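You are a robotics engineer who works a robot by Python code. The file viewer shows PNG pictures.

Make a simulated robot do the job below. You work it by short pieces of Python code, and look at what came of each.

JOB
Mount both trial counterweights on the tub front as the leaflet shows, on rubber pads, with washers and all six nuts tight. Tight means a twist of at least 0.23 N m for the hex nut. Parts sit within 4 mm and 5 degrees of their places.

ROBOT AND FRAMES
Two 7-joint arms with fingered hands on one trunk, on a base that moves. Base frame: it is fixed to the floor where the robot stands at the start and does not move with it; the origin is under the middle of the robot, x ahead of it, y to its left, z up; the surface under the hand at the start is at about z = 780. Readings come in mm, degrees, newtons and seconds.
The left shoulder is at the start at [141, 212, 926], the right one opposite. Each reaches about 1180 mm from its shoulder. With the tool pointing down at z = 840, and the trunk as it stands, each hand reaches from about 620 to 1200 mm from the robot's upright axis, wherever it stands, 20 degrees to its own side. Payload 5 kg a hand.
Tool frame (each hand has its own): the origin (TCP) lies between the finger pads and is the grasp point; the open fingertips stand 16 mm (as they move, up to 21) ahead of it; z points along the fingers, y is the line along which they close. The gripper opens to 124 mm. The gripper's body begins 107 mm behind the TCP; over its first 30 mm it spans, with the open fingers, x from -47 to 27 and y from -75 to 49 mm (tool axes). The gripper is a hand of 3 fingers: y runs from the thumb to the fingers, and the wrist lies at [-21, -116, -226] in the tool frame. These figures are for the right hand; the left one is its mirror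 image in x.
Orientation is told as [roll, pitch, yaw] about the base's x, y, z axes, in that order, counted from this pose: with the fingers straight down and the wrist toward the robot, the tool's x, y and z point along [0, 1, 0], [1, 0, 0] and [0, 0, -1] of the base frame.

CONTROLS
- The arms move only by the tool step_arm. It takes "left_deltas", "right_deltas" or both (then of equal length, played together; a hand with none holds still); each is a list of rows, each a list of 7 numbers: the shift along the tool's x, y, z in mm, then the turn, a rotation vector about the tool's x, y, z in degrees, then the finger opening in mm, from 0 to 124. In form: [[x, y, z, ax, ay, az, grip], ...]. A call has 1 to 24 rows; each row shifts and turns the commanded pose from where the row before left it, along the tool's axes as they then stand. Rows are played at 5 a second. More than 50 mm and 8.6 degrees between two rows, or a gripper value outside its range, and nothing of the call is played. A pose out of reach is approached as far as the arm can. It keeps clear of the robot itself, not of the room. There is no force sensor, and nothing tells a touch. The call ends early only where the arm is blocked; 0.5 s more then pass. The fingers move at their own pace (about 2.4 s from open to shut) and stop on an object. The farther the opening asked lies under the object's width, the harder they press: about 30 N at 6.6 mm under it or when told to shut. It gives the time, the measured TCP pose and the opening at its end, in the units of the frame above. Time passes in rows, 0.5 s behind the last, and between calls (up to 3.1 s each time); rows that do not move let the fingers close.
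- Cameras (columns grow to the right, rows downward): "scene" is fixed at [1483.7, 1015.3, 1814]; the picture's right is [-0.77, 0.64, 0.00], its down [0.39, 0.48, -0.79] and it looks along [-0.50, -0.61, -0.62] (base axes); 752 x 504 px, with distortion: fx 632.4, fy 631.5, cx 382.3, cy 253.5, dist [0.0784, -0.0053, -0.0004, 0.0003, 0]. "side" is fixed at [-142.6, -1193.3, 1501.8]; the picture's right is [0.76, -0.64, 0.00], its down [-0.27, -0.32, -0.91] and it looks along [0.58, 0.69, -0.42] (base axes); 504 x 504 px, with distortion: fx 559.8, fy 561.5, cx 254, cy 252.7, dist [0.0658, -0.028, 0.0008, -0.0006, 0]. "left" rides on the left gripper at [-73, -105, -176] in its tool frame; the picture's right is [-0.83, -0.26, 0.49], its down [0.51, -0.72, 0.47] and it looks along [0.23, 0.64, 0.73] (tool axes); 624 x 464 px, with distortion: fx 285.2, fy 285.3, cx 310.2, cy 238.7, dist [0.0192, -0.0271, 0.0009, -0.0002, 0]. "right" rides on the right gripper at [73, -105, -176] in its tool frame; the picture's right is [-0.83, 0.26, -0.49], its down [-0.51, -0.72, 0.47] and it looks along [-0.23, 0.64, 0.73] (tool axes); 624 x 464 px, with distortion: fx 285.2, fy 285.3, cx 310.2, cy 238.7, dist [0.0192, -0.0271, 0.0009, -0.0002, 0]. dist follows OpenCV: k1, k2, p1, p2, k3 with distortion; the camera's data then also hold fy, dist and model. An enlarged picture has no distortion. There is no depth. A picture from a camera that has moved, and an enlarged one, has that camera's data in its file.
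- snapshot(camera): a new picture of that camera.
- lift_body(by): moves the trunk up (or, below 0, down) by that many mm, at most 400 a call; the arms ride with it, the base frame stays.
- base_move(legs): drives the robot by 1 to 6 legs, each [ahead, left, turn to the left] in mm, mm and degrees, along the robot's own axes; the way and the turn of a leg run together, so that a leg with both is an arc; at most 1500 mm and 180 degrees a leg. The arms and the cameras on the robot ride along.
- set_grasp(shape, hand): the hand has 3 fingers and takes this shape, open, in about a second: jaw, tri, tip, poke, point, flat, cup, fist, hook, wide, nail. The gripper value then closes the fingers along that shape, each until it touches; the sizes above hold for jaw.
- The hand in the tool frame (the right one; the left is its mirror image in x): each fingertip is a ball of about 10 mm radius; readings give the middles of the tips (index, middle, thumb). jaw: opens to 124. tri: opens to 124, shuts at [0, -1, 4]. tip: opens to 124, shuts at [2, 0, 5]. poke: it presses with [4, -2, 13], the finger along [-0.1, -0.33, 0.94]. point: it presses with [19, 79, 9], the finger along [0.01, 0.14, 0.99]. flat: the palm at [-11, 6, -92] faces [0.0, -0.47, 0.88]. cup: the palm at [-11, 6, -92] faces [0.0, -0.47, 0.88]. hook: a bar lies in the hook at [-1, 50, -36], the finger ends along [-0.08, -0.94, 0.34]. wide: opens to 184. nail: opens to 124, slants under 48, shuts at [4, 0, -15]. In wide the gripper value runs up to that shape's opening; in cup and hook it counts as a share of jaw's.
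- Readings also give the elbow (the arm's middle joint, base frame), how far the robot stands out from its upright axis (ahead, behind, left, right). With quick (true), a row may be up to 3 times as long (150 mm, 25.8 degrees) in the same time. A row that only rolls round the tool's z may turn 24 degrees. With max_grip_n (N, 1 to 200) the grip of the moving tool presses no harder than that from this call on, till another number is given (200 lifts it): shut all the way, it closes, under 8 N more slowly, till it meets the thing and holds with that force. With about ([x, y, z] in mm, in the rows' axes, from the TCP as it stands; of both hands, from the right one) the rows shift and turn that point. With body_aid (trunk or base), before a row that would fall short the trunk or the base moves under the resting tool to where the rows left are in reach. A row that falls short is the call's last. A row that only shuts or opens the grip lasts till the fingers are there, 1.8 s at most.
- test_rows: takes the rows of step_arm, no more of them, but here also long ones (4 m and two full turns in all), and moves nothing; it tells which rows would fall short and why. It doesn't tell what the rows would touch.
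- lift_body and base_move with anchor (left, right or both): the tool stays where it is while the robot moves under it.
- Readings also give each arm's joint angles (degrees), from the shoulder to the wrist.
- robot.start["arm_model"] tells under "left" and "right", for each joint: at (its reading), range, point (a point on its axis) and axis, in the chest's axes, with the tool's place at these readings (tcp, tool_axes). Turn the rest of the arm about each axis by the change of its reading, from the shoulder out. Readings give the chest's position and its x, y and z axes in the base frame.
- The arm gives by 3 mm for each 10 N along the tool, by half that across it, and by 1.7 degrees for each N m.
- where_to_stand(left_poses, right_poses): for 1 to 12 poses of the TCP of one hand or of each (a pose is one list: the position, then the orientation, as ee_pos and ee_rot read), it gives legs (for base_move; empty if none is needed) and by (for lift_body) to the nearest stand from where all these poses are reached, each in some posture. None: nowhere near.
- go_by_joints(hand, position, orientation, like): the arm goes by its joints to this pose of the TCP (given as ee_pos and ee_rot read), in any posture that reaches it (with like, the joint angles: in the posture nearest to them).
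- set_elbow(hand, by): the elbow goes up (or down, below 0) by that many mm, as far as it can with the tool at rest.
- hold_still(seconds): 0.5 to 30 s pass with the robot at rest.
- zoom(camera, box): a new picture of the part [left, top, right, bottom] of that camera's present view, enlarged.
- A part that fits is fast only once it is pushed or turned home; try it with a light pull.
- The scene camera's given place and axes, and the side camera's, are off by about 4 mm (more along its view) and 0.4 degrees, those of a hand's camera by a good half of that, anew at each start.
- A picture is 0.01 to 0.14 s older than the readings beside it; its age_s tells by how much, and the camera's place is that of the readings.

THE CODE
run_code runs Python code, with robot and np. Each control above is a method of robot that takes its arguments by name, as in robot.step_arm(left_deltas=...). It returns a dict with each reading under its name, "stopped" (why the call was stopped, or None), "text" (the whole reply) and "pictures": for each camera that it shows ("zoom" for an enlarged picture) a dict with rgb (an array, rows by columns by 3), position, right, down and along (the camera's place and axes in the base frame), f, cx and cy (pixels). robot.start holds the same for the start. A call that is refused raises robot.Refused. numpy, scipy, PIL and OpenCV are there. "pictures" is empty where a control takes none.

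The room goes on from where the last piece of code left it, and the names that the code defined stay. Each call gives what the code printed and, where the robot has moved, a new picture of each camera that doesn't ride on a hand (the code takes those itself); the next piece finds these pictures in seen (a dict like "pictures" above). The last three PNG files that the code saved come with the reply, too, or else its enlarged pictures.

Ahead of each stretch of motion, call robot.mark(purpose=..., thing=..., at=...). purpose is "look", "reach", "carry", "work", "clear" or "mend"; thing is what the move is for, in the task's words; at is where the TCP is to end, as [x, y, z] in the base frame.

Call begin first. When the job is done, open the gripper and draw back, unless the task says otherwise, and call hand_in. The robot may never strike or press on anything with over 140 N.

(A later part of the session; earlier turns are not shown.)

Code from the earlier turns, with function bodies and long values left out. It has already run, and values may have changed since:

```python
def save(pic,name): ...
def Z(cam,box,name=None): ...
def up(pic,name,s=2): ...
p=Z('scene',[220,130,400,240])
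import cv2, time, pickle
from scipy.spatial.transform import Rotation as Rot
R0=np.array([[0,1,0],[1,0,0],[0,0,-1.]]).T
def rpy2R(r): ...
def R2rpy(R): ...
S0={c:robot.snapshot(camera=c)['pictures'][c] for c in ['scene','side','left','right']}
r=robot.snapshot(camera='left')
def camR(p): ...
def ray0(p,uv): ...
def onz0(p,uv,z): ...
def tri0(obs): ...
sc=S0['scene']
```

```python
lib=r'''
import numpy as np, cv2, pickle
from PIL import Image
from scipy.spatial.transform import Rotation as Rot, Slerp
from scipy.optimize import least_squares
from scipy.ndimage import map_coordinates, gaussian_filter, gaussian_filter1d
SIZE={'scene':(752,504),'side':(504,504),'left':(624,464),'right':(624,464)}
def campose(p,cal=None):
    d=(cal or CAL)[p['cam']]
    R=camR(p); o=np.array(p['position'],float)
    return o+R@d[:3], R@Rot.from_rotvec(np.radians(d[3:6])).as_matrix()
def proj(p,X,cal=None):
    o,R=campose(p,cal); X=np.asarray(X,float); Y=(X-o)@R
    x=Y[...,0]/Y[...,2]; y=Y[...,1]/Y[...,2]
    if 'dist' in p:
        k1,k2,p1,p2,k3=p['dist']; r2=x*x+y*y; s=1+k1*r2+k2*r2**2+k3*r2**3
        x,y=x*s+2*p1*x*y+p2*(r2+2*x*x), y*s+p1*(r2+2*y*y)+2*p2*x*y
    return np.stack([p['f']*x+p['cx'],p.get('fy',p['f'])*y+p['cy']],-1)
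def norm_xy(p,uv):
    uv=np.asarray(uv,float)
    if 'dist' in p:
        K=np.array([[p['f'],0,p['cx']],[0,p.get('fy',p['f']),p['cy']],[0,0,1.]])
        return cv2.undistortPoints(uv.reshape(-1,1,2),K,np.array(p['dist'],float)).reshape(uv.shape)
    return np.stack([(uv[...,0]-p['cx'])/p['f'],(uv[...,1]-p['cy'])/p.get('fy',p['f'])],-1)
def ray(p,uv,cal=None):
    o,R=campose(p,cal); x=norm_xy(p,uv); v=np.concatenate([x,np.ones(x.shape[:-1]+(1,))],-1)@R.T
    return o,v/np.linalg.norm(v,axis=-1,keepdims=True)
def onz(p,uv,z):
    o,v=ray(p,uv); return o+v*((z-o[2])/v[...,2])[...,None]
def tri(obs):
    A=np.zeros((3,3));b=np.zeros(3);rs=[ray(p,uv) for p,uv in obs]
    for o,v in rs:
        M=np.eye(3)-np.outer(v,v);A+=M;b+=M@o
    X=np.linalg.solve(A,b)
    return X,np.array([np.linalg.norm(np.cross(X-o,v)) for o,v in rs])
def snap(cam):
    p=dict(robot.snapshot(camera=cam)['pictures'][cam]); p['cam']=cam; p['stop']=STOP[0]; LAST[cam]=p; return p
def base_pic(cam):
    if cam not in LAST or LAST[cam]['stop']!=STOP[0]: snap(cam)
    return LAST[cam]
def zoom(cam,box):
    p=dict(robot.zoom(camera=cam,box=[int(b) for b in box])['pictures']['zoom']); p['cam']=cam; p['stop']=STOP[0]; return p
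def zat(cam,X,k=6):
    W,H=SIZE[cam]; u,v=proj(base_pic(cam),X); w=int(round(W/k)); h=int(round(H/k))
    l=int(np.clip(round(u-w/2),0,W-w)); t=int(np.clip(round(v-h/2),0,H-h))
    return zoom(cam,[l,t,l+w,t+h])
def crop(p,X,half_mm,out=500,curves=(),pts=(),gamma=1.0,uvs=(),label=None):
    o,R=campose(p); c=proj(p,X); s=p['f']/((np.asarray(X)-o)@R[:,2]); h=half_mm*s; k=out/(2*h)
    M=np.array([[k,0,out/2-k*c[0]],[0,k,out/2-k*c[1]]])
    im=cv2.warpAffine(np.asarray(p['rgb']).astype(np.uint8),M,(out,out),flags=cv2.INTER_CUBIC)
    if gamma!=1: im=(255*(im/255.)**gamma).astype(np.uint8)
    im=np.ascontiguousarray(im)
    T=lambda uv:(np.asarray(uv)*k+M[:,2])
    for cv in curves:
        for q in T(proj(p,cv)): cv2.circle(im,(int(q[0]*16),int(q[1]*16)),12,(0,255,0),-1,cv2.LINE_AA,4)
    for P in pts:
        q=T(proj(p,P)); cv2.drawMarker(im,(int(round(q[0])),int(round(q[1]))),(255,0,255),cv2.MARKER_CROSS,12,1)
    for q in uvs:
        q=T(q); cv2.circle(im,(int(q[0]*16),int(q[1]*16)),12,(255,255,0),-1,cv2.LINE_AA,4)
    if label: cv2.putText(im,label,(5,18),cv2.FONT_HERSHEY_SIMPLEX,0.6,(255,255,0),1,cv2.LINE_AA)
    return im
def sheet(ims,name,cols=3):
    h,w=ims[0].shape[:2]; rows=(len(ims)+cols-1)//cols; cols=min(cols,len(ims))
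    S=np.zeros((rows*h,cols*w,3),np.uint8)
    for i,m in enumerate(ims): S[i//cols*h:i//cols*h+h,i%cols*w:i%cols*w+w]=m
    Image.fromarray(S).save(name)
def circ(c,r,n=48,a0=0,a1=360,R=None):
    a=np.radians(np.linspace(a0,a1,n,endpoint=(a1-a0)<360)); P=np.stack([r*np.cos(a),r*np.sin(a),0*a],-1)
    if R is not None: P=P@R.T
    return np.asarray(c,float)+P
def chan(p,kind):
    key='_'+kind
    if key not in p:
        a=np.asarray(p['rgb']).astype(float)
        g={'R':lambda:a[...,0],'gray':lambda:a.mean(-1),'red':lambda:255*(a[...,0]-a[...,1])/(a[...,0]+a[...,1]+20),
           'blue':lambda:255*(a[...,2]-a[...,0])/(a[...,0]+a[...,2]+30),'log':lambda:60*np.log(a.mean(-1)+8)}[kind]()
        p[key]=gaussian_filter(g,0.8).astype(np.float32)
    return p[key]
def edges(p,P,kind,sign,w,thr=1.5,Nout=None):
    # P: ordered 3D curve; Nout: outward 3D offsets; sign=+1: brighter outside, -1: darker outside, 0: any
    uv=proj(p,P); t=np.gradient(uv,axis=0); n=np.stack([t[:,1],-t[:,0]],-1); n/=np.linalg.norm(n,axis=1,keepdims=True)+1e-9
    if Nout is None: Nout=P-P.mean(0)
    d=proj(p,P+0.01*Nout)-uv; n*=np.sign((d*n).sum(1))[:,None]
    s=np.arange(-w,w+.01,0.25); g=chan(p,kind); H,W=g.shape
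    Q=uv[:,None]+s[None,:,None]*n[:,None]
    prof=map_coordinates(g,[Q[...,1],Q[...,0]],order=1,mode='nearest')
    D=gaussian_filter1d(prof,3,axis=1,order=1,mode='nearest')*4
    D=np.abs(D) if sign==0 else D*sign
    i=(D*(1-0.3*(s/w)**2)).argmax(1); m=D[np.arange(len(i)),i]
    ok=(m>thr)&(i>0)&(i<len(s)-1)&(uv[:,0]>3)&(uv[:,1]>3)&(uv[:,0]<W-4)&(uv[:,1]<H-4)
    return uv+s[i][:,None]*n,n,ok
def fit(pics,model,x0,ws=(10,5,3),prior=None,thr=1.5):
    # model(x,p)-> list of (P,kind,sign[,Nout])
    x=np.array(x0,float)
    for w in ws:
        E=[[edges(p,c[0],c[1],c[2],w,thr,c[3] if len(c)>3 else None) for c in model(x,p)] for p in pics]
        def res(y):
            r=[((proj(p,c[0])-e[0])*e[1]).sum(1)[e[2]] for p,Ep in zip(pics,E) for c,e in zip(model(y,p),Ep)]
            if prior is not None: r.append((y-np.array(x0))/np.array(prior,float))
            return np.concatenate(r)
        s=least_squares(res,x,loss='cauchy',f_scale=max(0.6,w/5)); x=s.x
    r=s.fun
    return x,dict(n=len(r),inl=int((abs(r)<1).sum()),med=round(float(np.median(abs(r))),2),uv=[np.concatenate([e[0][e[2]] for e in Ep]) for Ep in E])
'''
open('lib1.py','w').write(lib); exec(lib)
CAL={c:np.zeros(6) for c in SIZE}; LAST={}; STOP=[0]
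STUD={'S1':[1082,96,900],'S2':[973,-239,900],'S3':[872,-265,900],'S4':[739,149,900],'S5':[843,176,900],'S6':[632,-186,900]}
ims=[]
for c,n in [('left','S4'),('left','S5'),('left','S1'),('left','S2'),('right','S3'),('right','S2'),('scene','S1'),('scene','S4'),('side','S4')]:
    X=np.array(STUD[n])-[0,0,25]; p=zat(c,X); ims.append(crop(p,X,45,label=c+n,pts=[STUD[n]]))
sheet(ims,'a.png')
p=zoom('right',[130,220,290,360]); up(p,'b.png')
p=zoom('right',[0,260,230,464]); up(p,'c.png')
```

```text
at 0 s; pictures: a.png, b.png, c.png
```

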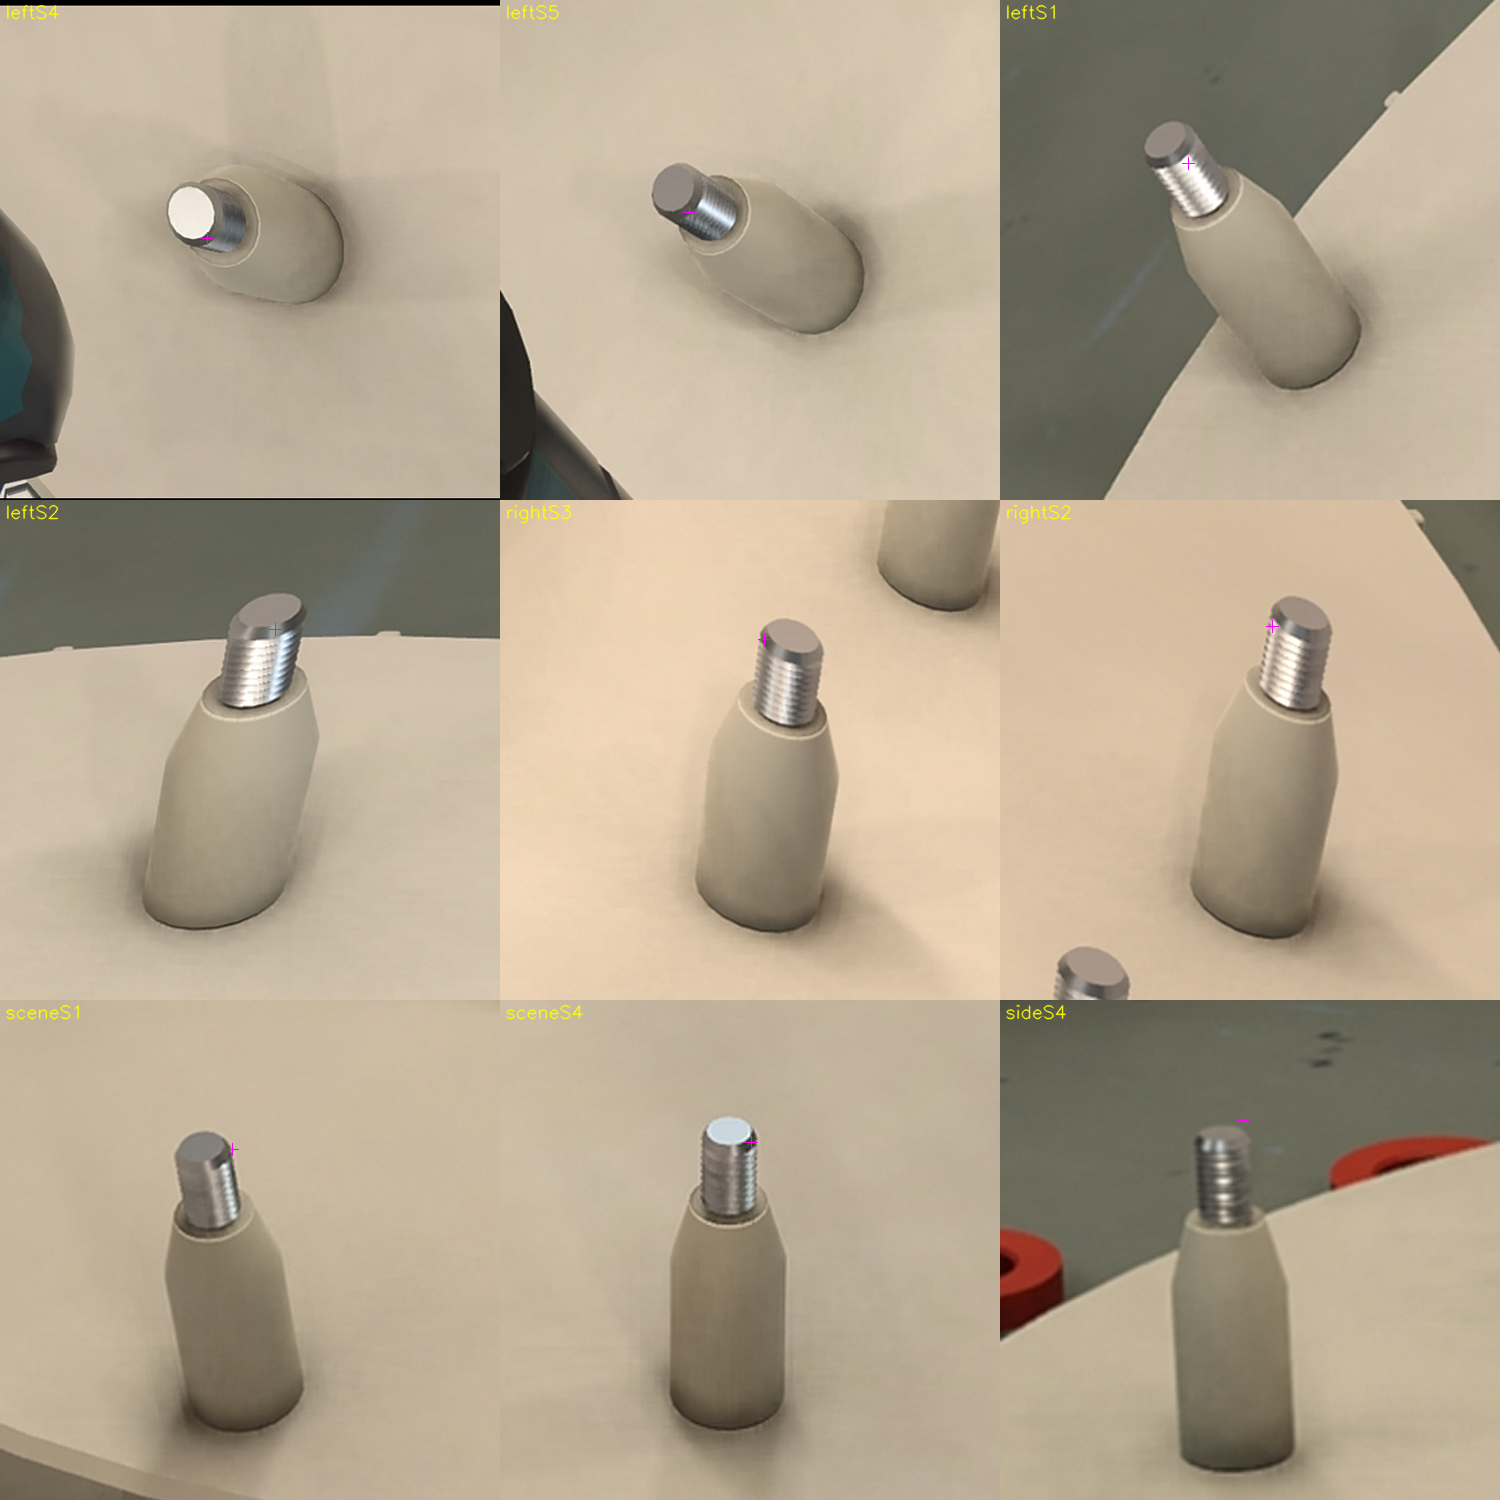

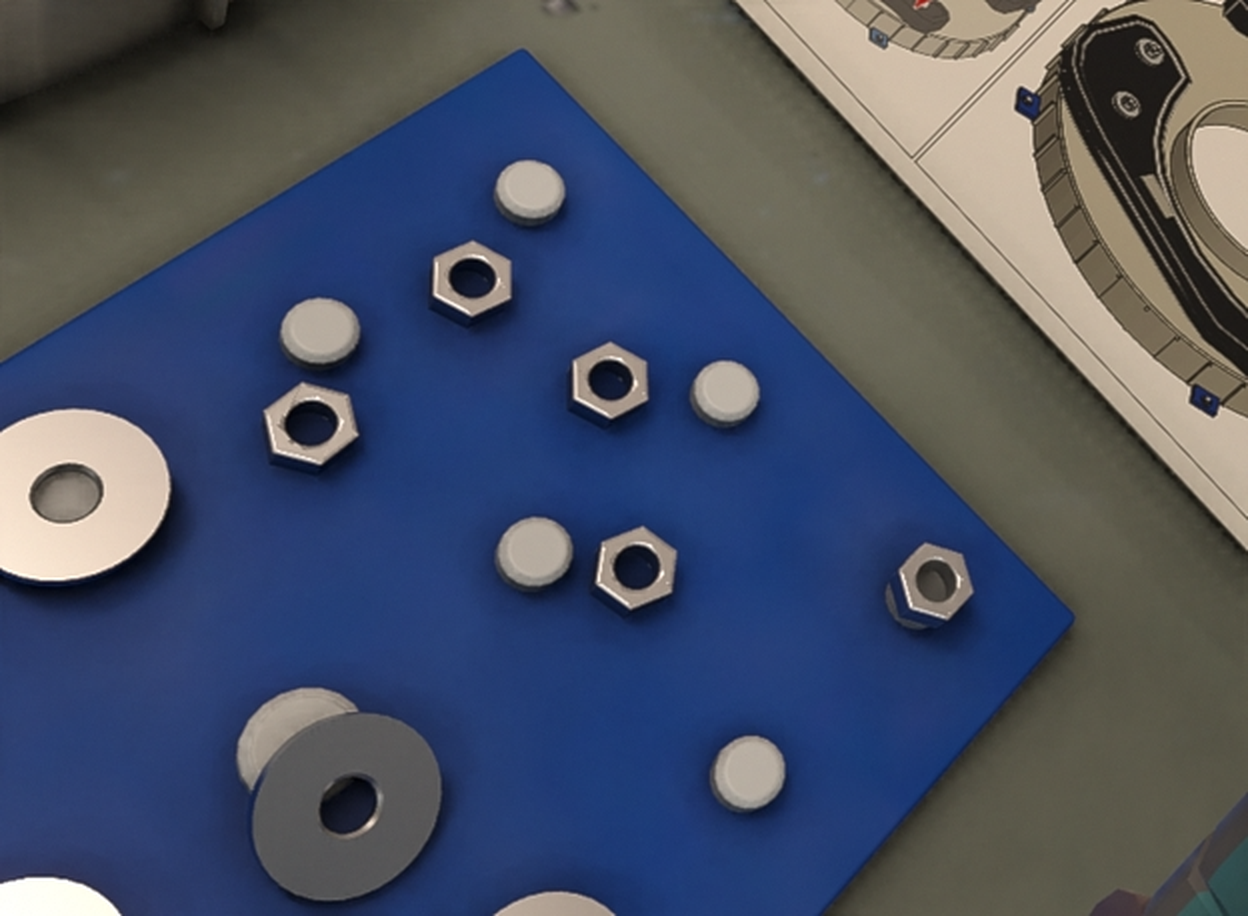

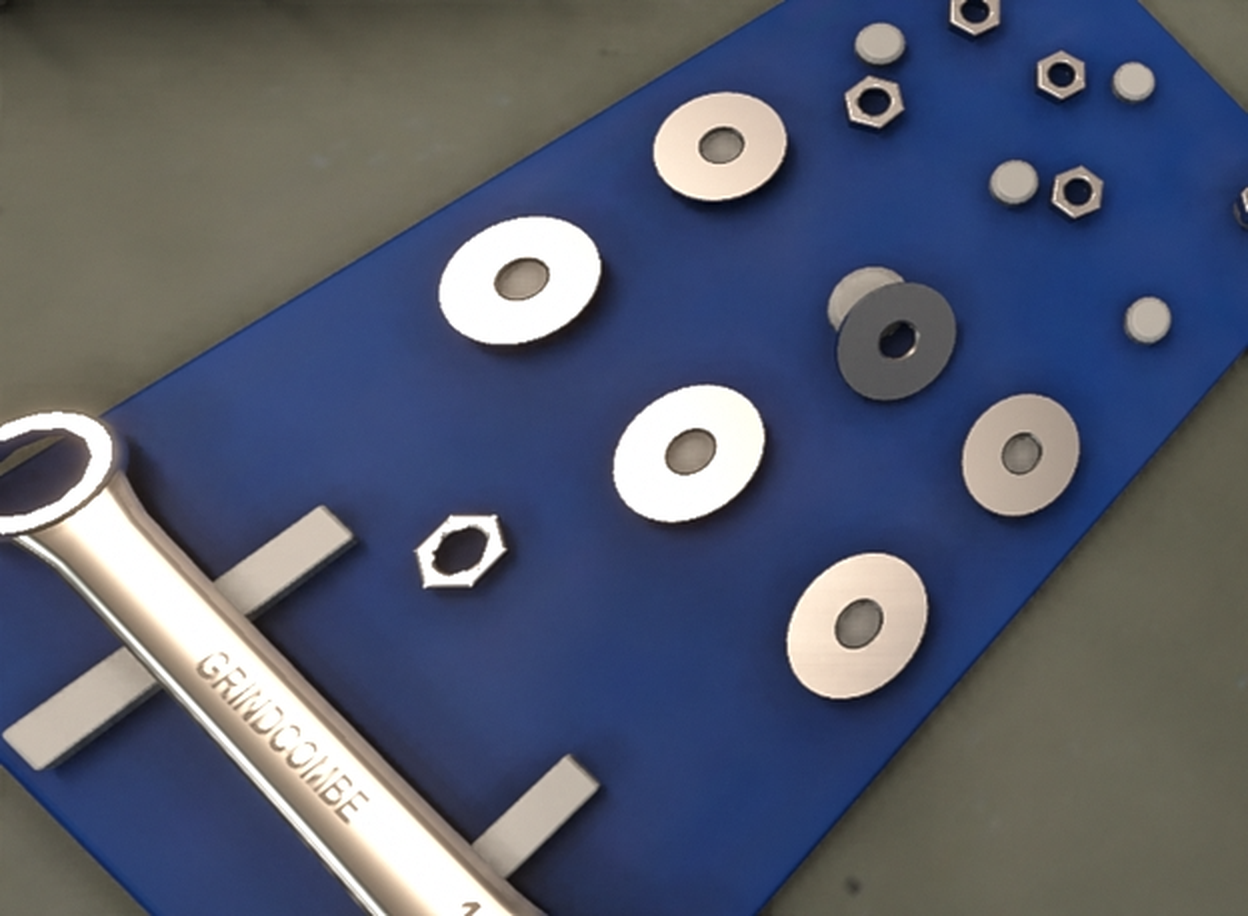

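```python
lib=r'''
def uncrop(p,X,half_mm,q,out=500):
    o,R=campose(p); c=proj(p,X); s=p['f']/((np.asarray(X)-o)@R[:,2]); k=out/(2*half_mm*s)
    return (np.asarray(q,float)-out/2)/k+c
def light(p): return {k:v for k,v in p.items() if k!='rgb' and not k.startswith('_')}
def addobs(p,name,uv,sig=1.0):
    OBS[(p['cam'],p['stop'] if p['cam'] in('left','right') else 0,name)]=(light(p),np.asarray(uv,float),sig)
CAMS=['scene','side','left','right']
SIG={'scene':[4,4,7,.4,.4,.4],'side':[4,4,7,.4,.4,.4],'left':[2.2,2.2,4,.25,.25,.25],'right':[2.2,2.2,4,.25,.25,.25]}
def ba(verbose=True,ps=0.12,pr=0.03):
    keys=list(OBS); names=sorted({k[2] for k in keys}); stops=sorted({k[:2] for k in keys if k[0] in('left','right')})
    ni={n:i for i,n in enumerate(names)}; si={s:i for i,s in enumerate(stops)}
    grp=sorted({GROUP(n) for n in names if GROUP(n)}); gi={g:i for i,g in enumerate(grp)}
    x0=np.concatenate([np.concatenate([CAL[c] for c in CAMS]),np.zeros(6*len(stops)),np.concatenate([PT[n] for n in names]),[np.mean([PT[n][2] for n in names if GROUP(n)==g]) for g in grp]])
    O=np.array([OBS[k][0]['position'] for k in keys],float); Rc=np.array([camR(OBS[k][0]) for k in keys])
    xy=np.array([norm_xy(OBS[k][0],OBS[k][1]) for k in keys]); F=np.array([OBS[k][0]['f']/OBS[k][2] for k in keys])
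    ci=np.array([CAMS.index(k[0]) for k in keys]); pi=np.array([ni[k[2]] for k in keys]); sj=np.array([si.get(k[:2],len(stops)) for k in keys])
    a=24; b=a+6*len(stops); c=b+3*len(names); sg=np.concatenate([SIG[k] for k in CAMS])
    gn=[(ni[n],gi[GROUP(n)]) for n in names if GROUP(n)]; P0=np.array([PT[n] for n in names])
    def res(x):
        D=x[:a].reshape(4,6)[ci]; E=np.vstack([x[a:b].reshape(-1,6),np.zeros(6)])[sj]; P=x[b:c].reshape(-1,3)
        # pose noise acts about the TCP (about 217 mm ahead of a hand camera)
        Y=np.einsum('ni,nij->nj',P[pi]-O,Rc); T=np.array([1.5,44.,212.])
        Y=Rot.from_rotvec(np.radians(E[:,3:])).inv().apply(Y-T-E[:,:3])+T
        Y=Rot.from_rotvec(np.radians(D[:,3:])).inv().apply(Y-D[:,:3])
        r=(Y[:,:2]/Y[:,2:]-xy)*F[:,None]
        rr=r/np.sqrt(np.sqrt(1+(r**2).sum(1,keepdims=True)/4))
        res.r=r
        return np.concatenate([rr.ravel(),x[:a]/sg,(x[a:b].reshape(-1,6)/[ps,ps,ps,pr,pr,pr]).ravel(),[(P[i,2]-x[c+g])/0.08 for i,g in gn],((P-P0)/200).ravel()])
    s=least_squares(res,x0); x=s.x; res(x)
    C=np.linalg.inv(s.jac.T@s.jac); sd=np.sqrt(np.diag(C))
    for i,k in enumerate(CAMS): CAL[k]=x[6*i:6*i+6].copy()
    for n in names: PT[n]=x[b+3*ni[n]:b+3*ni[n]+3].copy(); PSD[n]=sd[b+3*ni[n]:b+3*ni[n]+3]
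    ba.E={k:x[a+6*i:a+6*i+6] for k,i in si.items()}
    if verbose:
        for i,k in enumerate(CAMS): print(k,CAL[k],'+-',sd[6*i:6*i+6])
        print('rms',np.sqrt((res.r**2).mean()).round(2),'n',len(keys),'groups',dict(zip(grp,x[c:].round(2))))
        for k,r in zip(keys,res.r):
            if np.linalg.norm(r)>2.5: print('  big',k,r)
def GROUP(n):
    return {'S':'stud','p':'pad','w':'wash','k':'puck','t':'table'}.get(n[0])
def face_model(rs,kinds,z=None):
    def m(x,p):
        c=[x[0],x[1],z]
        return [(circ(c,r*x[2]),k,s) for r,(k,s) in zip(rs,kinds)]
    return m
'''
open('lib2.py','w').write(lib); exec(lib)
OBS={};PT={k:np.array(v,float) for k,v in STUD.items()};PSD={}
man={('left','S4'):(191,211),('left','S5'):(174,187),('left','S1'):(166,142),('left','S2'):(269,111),('right','S3'):(292,137),('right','S2'):(302,114),('scene','S1'):(203,147),('scene','S4'):(229,131),('side','S4'):(222,135)}
for (c,n),q in man.items():
    X=np.array(STUD[n])-[0,0,25]; p=zat(c,X); addobs(p,n,uncrop(p,X,45,q),1.0)
W0={'w1':(124,295),'w2':(76,328),'w3':(117,370),'w4':(197,371),'w5':(158,412)}
for n,uv in W0.items(): PT[n]=onz(base_pic('right'),uv,794)
for n,uv in dict(p1=(293,404),p2=(385,384),p3=(428,365),p4=(477,358),p5=(235,152),p6=(254,145)).items(): PT[n]=onz(base_pic('scene'),uv,788)
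L=[('scene','S2'),('scene','S3'),('scene','S5'),('side','S2'),('side','S3'),('side','S5'),('left','p2'),('left','p3'),('left','p4'),('right','p6'),('side','p3'),('side','p4'),('side','p5'),('side','p6'),('scene','w1'),('side','w1'),('scene','w5'),('side','w5'),('right','w1'),('right','w5')]
PP=[zat(c,PT[n]) for c,n in L]
sheet([crop(p,PT[n],40,out=400,label=c+n,pts=[PT[n]]) for p,(c,n) in zip(PP,L)],'a.png',cols=5)
```

```text
at 0 s; pictures: a.png
```

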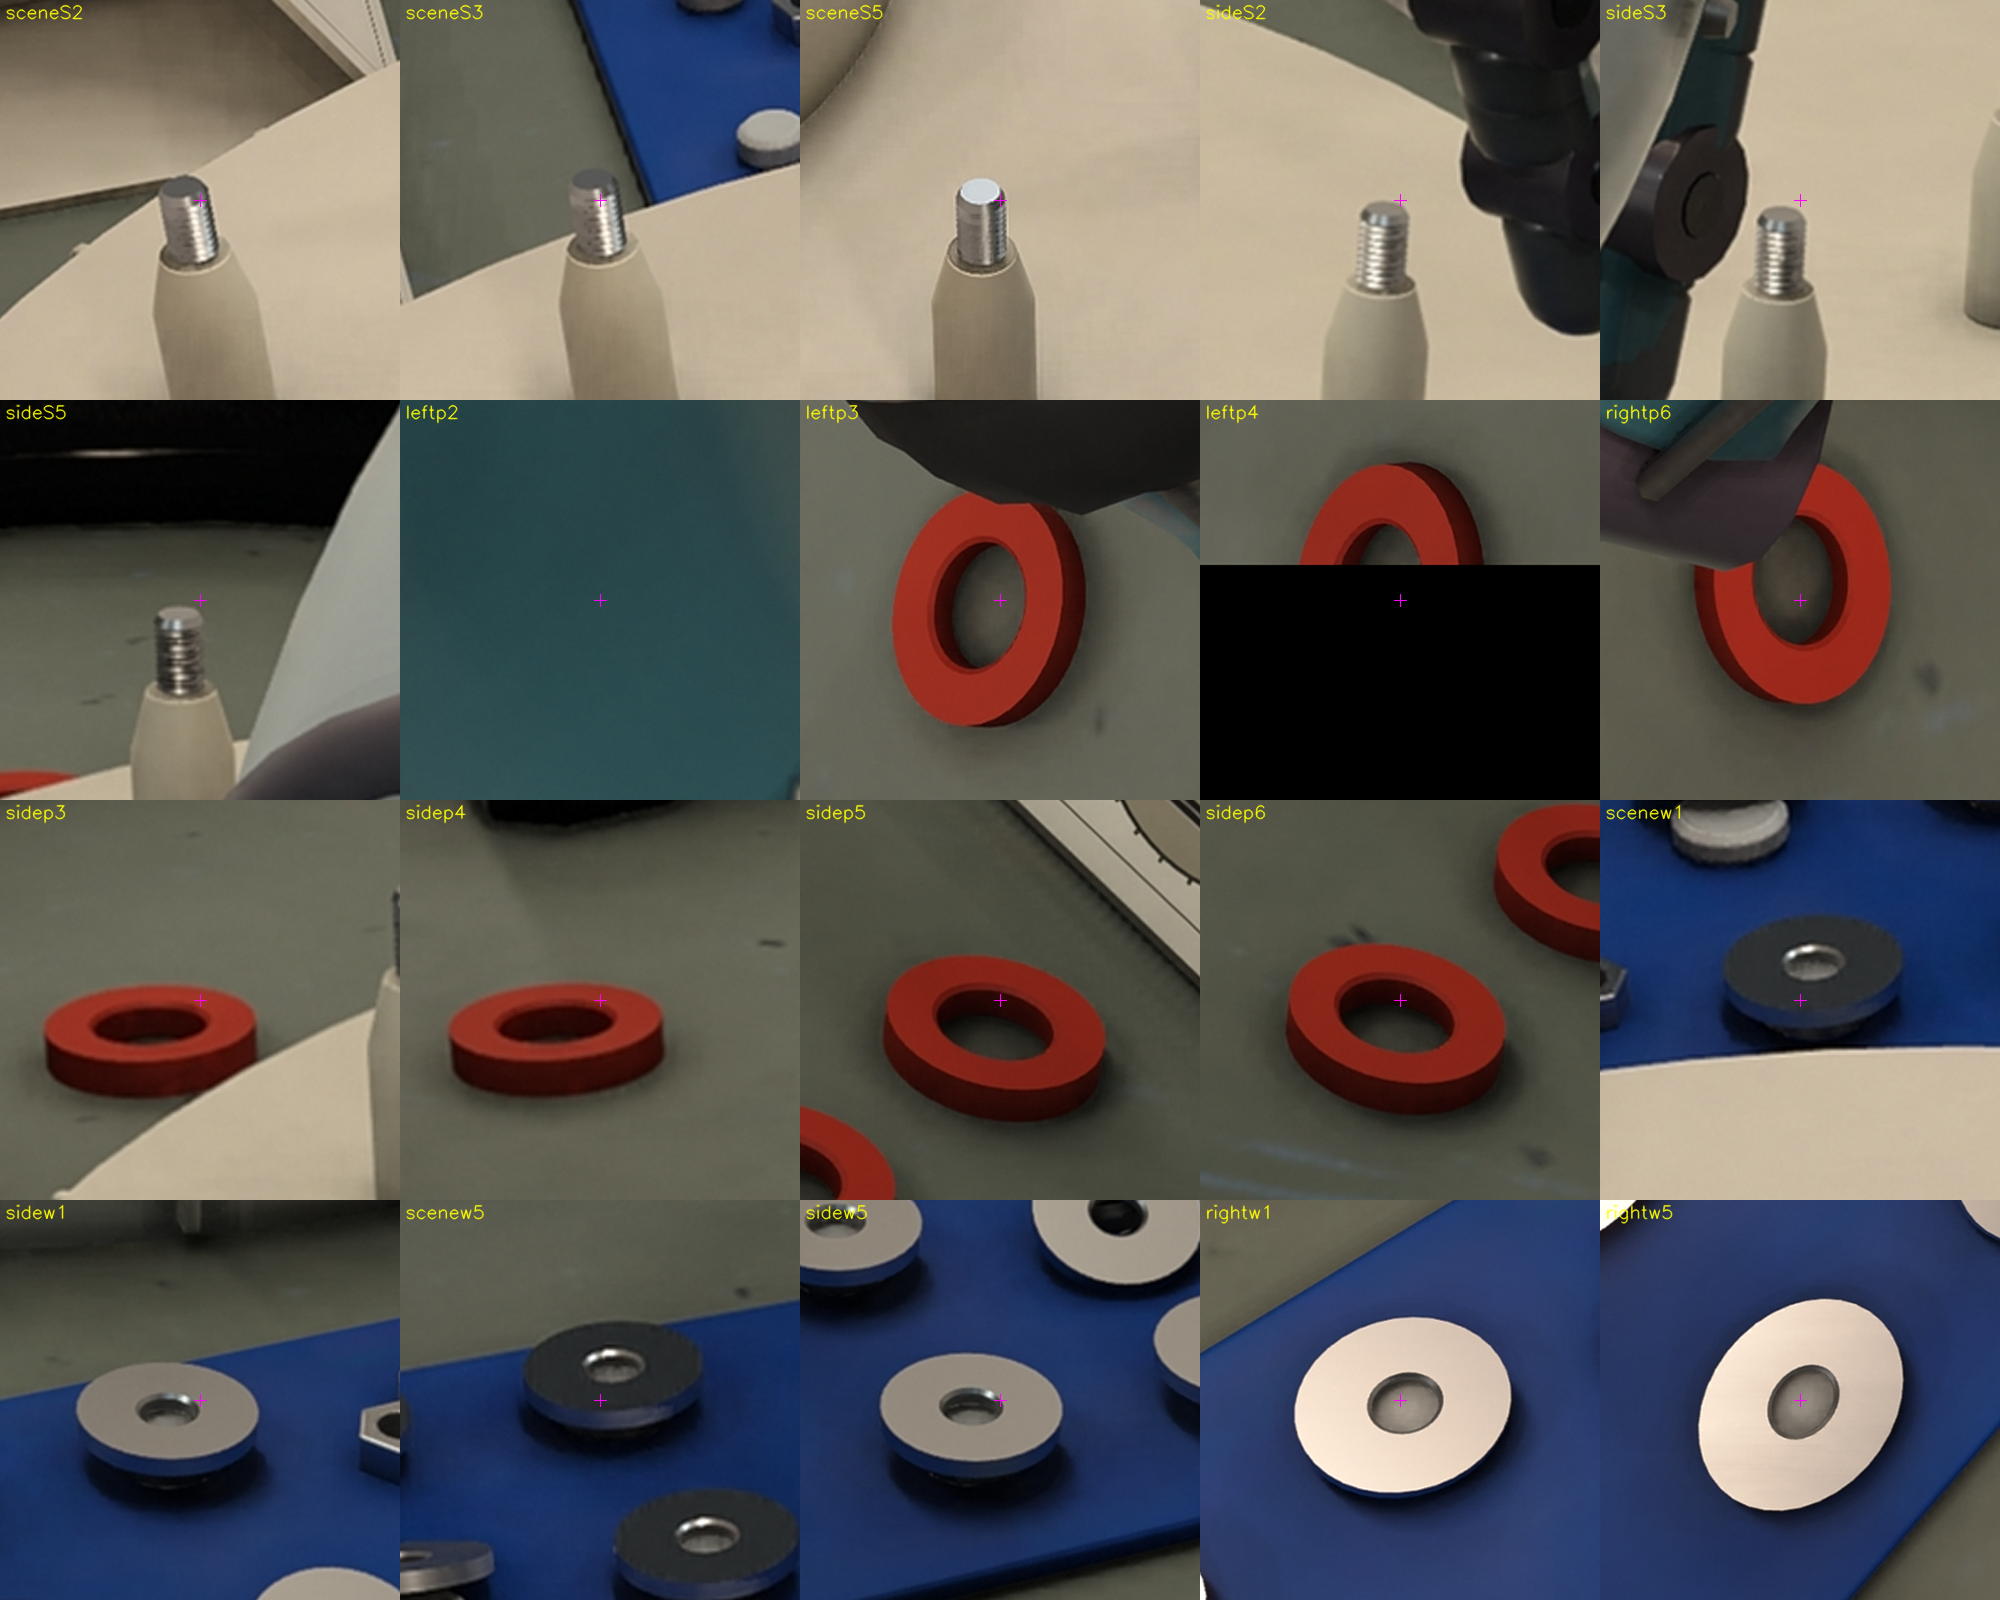

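```python
q={0:(181,186),1:(194,180),2:(180,191),3:(184,210),4:(181,215),5:(178,213),7:(177,205),9:(205,184),10:(151,223),11:(156,222),12:(195,222),13:(197,216),14:(214,162),15:(168,210),16:(213,165),17:(171,207),18:(205,203),19:(203,203)}
for i,v in q.items():
    c,n=L[i]; addobs(PP[i],n,uncrop(PP[i],PT[n],40,v,400),1.0)
for n in ['p1','p2','p3','p4','p5','p6']:
    p=zat('scene',PT[n]); x,info=fit([p],face_model([21,12],[('R',-1),('R',1)],788),[PT[n][0],PT[n][1],1],ws=(12,6,3)); addobs(p,n,proj(p,[x[0],x[1],788]),0.5); print(n,x,info['inl'],info['med'])
del PT['S6']
ba()
for n in PT: print(n,PT[n],PSD.get(n))
```

```text
p1 [1104.11  275.19    1.  ] 80 0.21
p2 [930.51 353.21   1.  ] 71 0.19
p3 [825.3  372.21   1.  ] 72 0.19
p4 [731.07 424.51   1.  ] 70 0.19
p5 [ 683.1  -712.01    0.99] 73 0.22
p6 [ 613.56 -712.63    1.  ] 72 0.19
scene [ 1.1   2.85 -0.12  0.07 -0.07  0.02] +- [2.97 2.67 4.91 0.07 0.09 0.1 ]
side [-0.12  0.19  2.82  0.2   0.27  0.15] +- [2.87 2.53 4.43 0.08 0.09 0.09]
left [ 0.72 -0.3   0.34  0.15  0.01 -0.08] +- [1.73 1.61 2.18 0.12 0.14 0.11]
right [ 0.55 -0.26 -3.29 -0.09  0.06 -0.18] +- [1.76 1.72 2.27 0.15 0.18 0.09]
rms 0.21 n 33 groups {'pad': np.float64(789.52), 'stud': np.float64(902.74), 'wash': np.float64(799.85)}
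S1 [1088.35   96.14  902.74] [2.41 1.97 2.25]
S2 [ 976.54 -241.11  902.75] [2.2  1.88 2.25]
S3 [ 872.53 -268.33  902.74] [2.04 1.77 2.24]
S4 [744.22 147.76 902.75] [1.94 1.79 2.25]
S5 [848.   174.83 902.75] [2.04 1.87 2.24]
w1 [ 644.81 -373.99  799.84] [1.93 1.72 2.45]
w2 [ 590.82 -351.75  794.  ] None
w3 [ 567.87 -418.33  794.  ] None
w4 [ 600.86 -504.26  794.  ] None
w5 [ 541.72 -486.24  799.85] [1.97 1.82 2.46]
p1 [1106.03  277.2   789.52] [2.48 2.24 2.48]
p2 [932.87 354.98 789.52] [2.26 2.26 2.48]
p3 [827.94 373.88 789.52] [2.18 2.27 2.48]
p4 [733.99 426.03 789.52] [2.18 2.37 2.48]
p5 [ 685.7  -710.4   789.53] [2.16 2.37 2.48]
p6 [ 615.9  -711.36  789.5 ] [2.11 2.36 2.48]
at 0 s; pictures: 066_zoom.png, 067_zoom.png, 068_zoom.png
```

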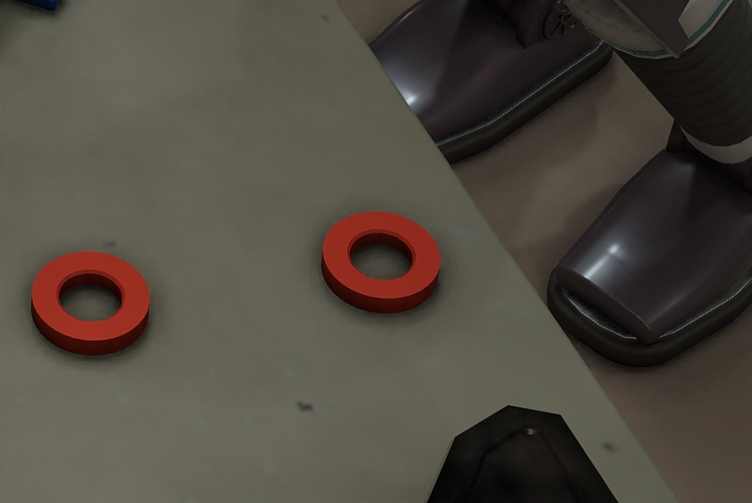

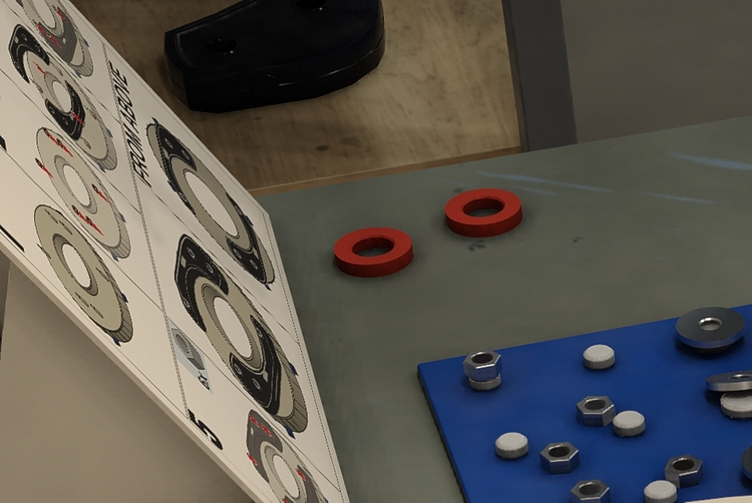

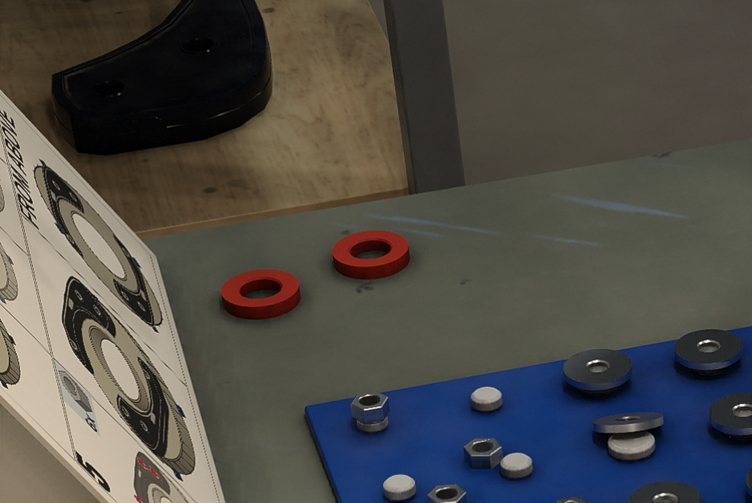

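```python
lib=r'''
def azim(p,c):
    o,_=campose(p); d=o-np.asarray(c); return np.degrees(np.arctan2(d[1],d[0]))
def sil(p,c,r0,z0,r1,z1,n=10):
    # two silhouette lines of an upright cone frustum
    o,_=campose(p); d=o[:2]-np.asarray(c)[:2]; D=np.linalg.norm(d); a=np.arctan2(d[1],d[0]); k=(r1-r0)/(z1-z0)
    b=np.arccos(np.clip((r0+k*(o[2]-z0))/D,-1,1)); out=[]
    for s in(1,-1):
        u=np.array([np.cos(a+s*b),np.sin(a+s*b),0]); t=np.linspace(0.08,0.92,n)[:,None]
        P=np.array([c[0],c[1],0])+u*(r0+(r1-r0)*t)+np.array([0,0,1])*(z0+(z1-z0)*t); out.append((P,np.tile(u,(n,1))))
    return out
def arc(p,c,r,near=True,half=75,n=24):
    a=azim(p,c)+(0 if near else 180); P=circ(c,r,n,a-half,a+half); return P,P-np.asarray(c,float)
'''
open('lib3.py','w').write(lib); exec(lib)
def postm(n):
    def m(x,p):
        c=PT[n]; zb,rb,zs,zt,rt,rs,rf=x; out=[]
        for P,N in sil(p,c,rb,zb+3,rb,zs,14)+sil(p,c,rb,zs,rt,zt,8): out.append((P,'gray',1,N))
        for P,N in sil(p,c,rs,zt+5,rs,c[2]-1.5,6): out.append((P,'gray',0,N))
        P,N=arc(p,[c[0],c[1],zb],rb); out.append((P,'gray',1,N))
        P,N=arc(p,[c[0],c[1],zt],rt); out.append((P,'gray',0,N))
        out.append((circ(c,rf,24),'gray',0))
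        return out
    return m
ims=[]
for n,cs in [('S3',['right','scene','side']),('S5',['left','scene'])]:
    X=PT[n]-[0,0,30]; ps=[zat(c,X) for c in cs]
    x,info=fit(ps,postm(n),[836,10.3,872,885,7.2,5,3.9],ws=(8,4,3)); print(n,x,info['inl'],info['n'],info['med'])
    ims+=[crop(p,X,45,curves=[c[0] for c in postm(n)(x,p)]) for p in ps]
def padm(x,p):
    c=np.array(x[:3]); ro,ri,h=x[3:]
    P,N=arc(p,c-[0,0,h],ro); P2,N2=arc(p,c,ri,False)
    return [(circ(c,ro),'R',-1),(P,'red',-1,N),(P2,'R',1,N2)]
ps=[zat(c,PT['p6']) for c in ['scene','side']]
x,info=fit(ps,padm,[*PT['p6'],21,12,8]); print(x,info['inl'],info['n']); ims.append(crop(ps[1],x[:3],30,curves=[c[0] for c in padm(x,ps[1])]))
sheet(ims,'a.png')
# weight outline, top view
p=zoom('scene',[220,370,540,504]); WP=p
ps_=[zoom('scene',[220,400,345,484]),zoom('scene',[420,375,545,459])]
p2=zat('side',onz(base_pic('scene'),(496,422),860))
g=lambda p:(255*(np.asarray(p['rgb'])/255.)**0.5).astype(np.uint8)
Image.fromarray(g(p2)).resize((1008,1008),Image.BICUBIC).save('b.png'); Image.fromarray(g(ps_[1])).resize((1504,1008),Image.BICUBIC).save('c.png')
```

```text
S3 [839.39  10.28 873.87 887.33   6.86   4.88   4.09] 304 379 0.52
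S5 [838.91  10.25 873.35 886.95   6.79   5.     4.01] 188 250 0.44
[ 616.42 -710.68  789.86   21.02   10.19    7.72] 188 192
at 0 s; pictures: a.png, b.png, c.png
```

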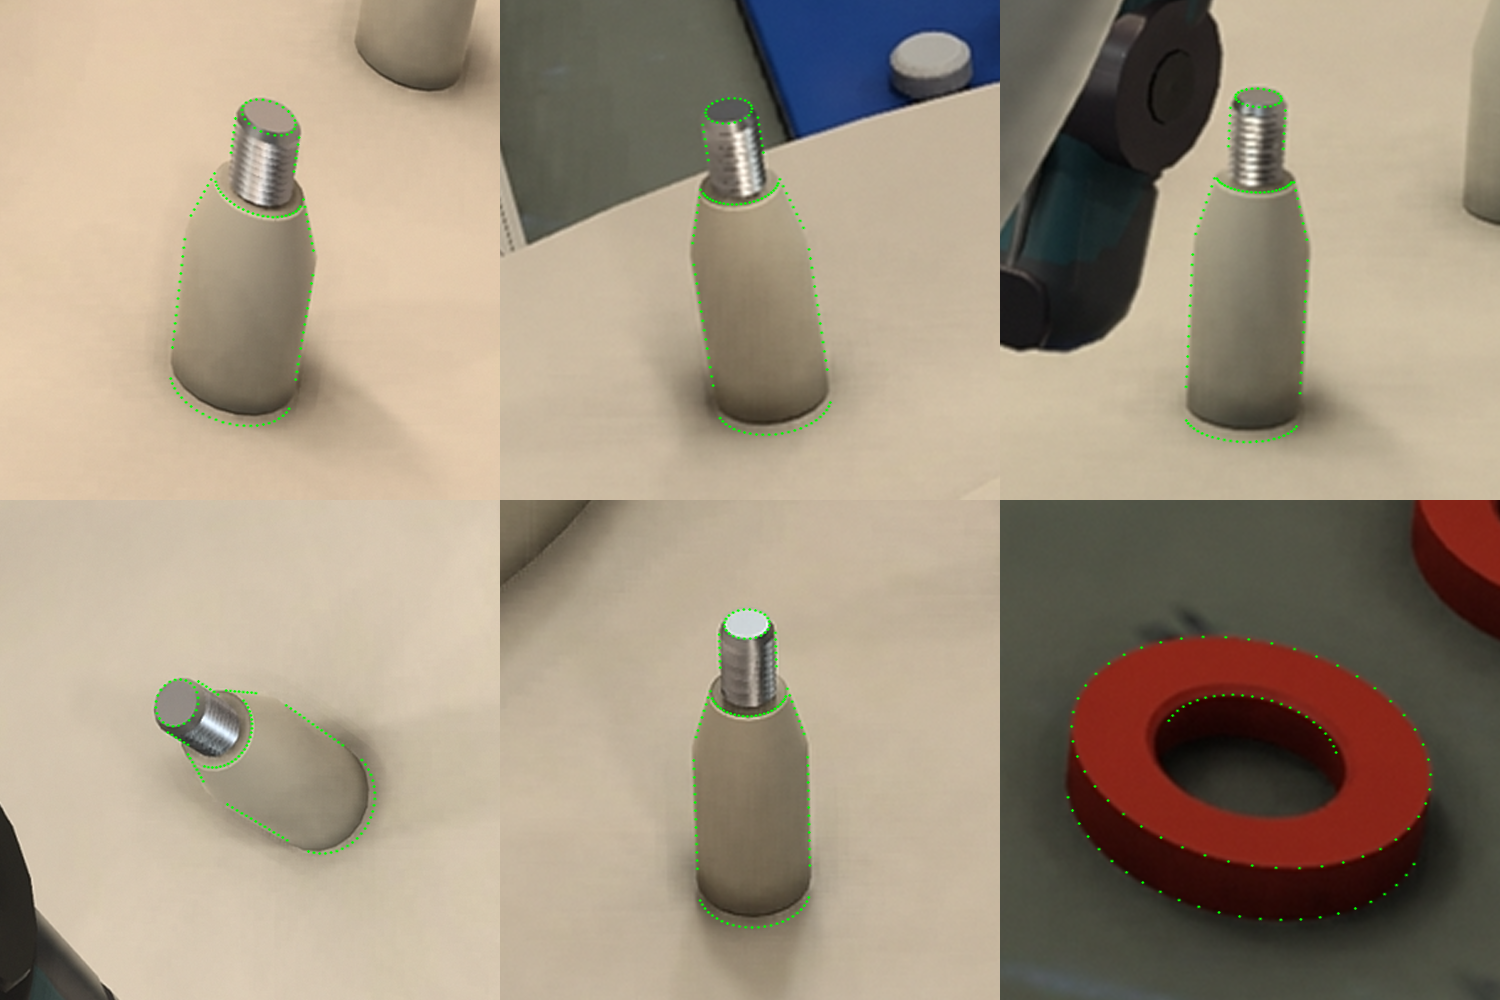

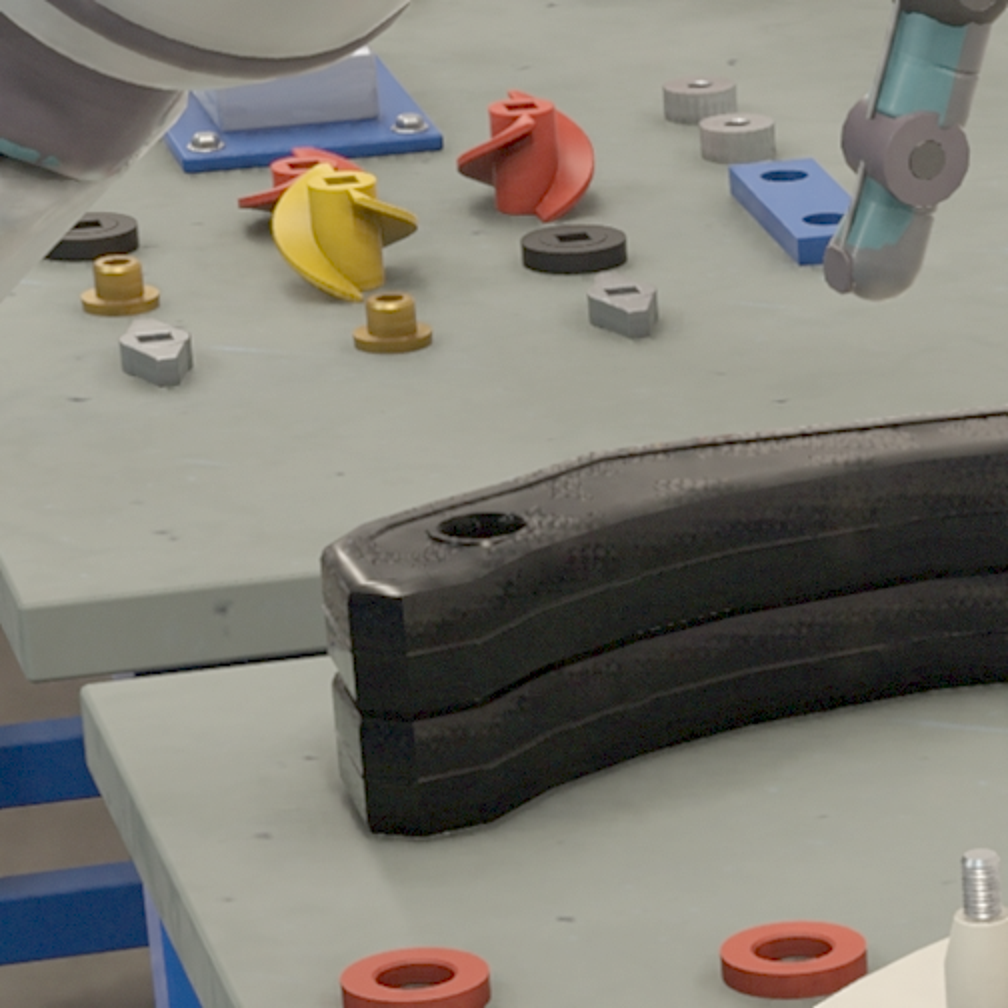

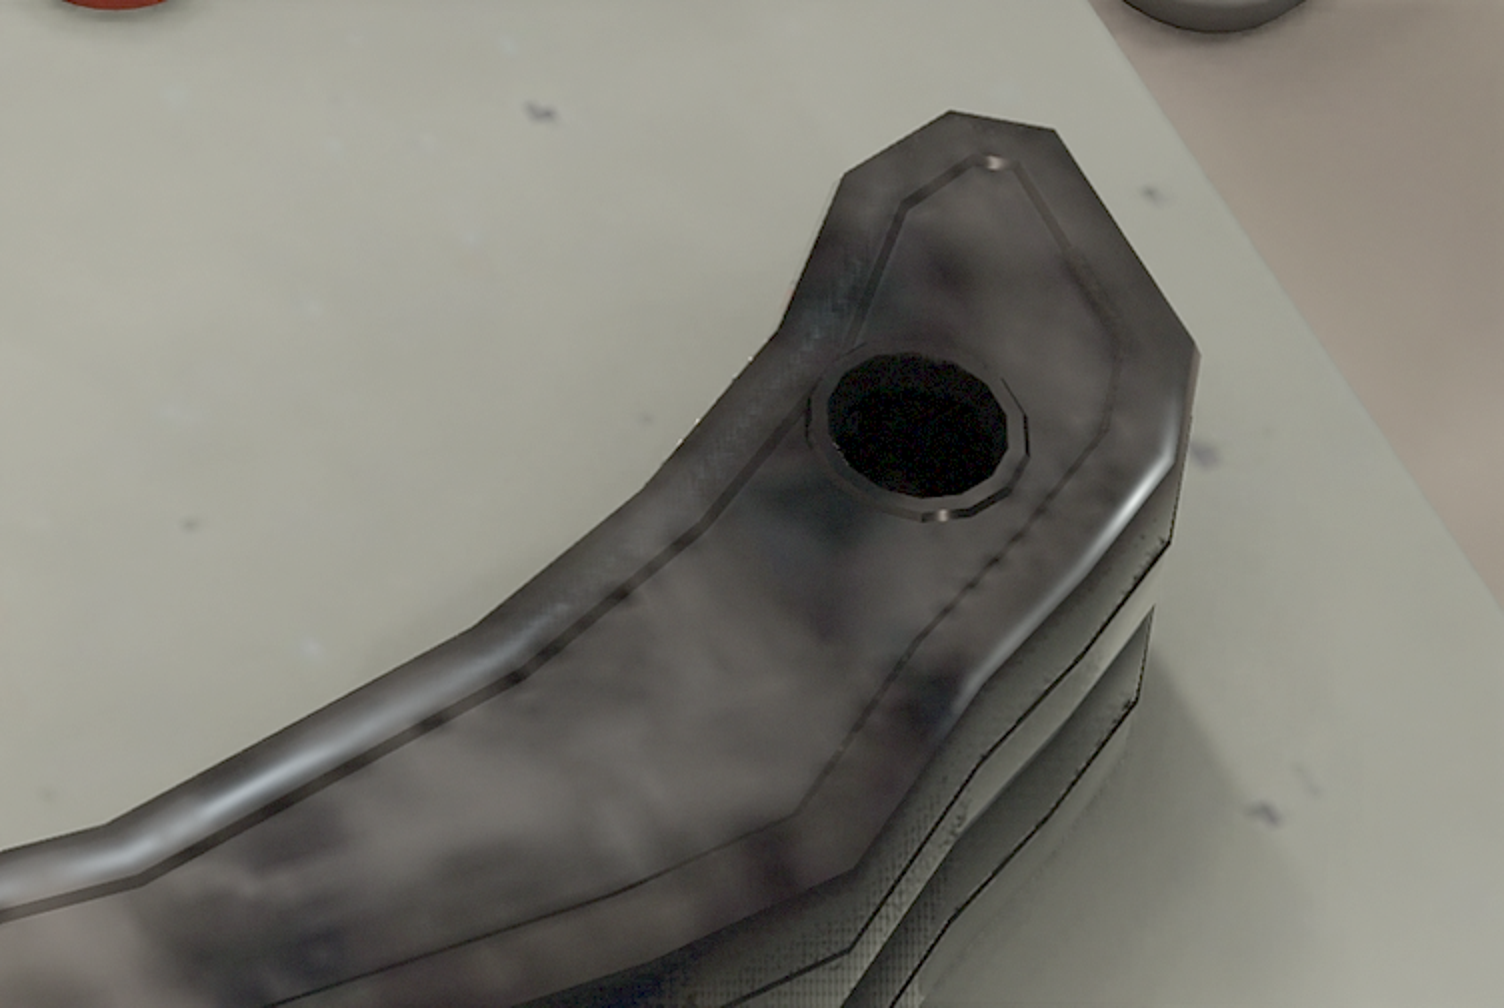

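```python
H3,e=tri([(ps_[1],(917/2-.25,425/2-.25)),(p2,(481/2-.25,526/2-.25))]); print(H3,e)
def ortho(p,x0,x1,y0,y1,z,s=3,gamma=0.5):
    # picture rows: -x (far at top), columns: -y
    xs=np.arange(x1,x0,-1/s); ys=np.arange(y1,y0,-1/s); X,Y=np.meshgrid(xs,ys,indexing='ij')
    uv=proj(p,np.stack([X,Y,0*X+z],-1)).astype(np.float32)
    im=cv2.remap(np.asarray(p['rgb']).astype(np.uint8),uv[...,0],uv[...,1],cv2.INTER_CUBIC)
    return (255*(im/255.)**gamma).astype(np.uint8)
def grid(im,x1,y1,s,step=50):
    im=np.ascontiguousarray(im)
    for x in range(int(x1//step*step),int(x1-im.shape[0]/s),-step):
        r=int((x1-x)*s); cv2.line(im,(0,r),(im.shape[1],r),(0,160,255),1); cv2.putText(im,str(x),(2,r-3),0,0.5,(255,255,0),1)
    for y in range(int(y1//step*step),int(y1-im.shape[1]/s),-step):
        c=int((y1-y)*s); cv2.line(im,(c,0),(c,im.shape[0]),(0,160,255),1); cv2.putText(im,str(y),(c+2,14),0,0.5,(255,255,0),1)
    return im
im=ortho(WP,780,1330,370,720,H3[2],3); Image.fromarray(grid(im,1330,720,3)).save('a.png')
im=ortho(base_pic('scene'),250,1450,-950,800,782,1,0.8); Image.fromarray(grid(im,1450,800,1,100)).save('b.png')
```

```text
[852.39 577.81 861.2 ] [0.05 0.05]
at 0 s; pictures: a.png, b.png
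```

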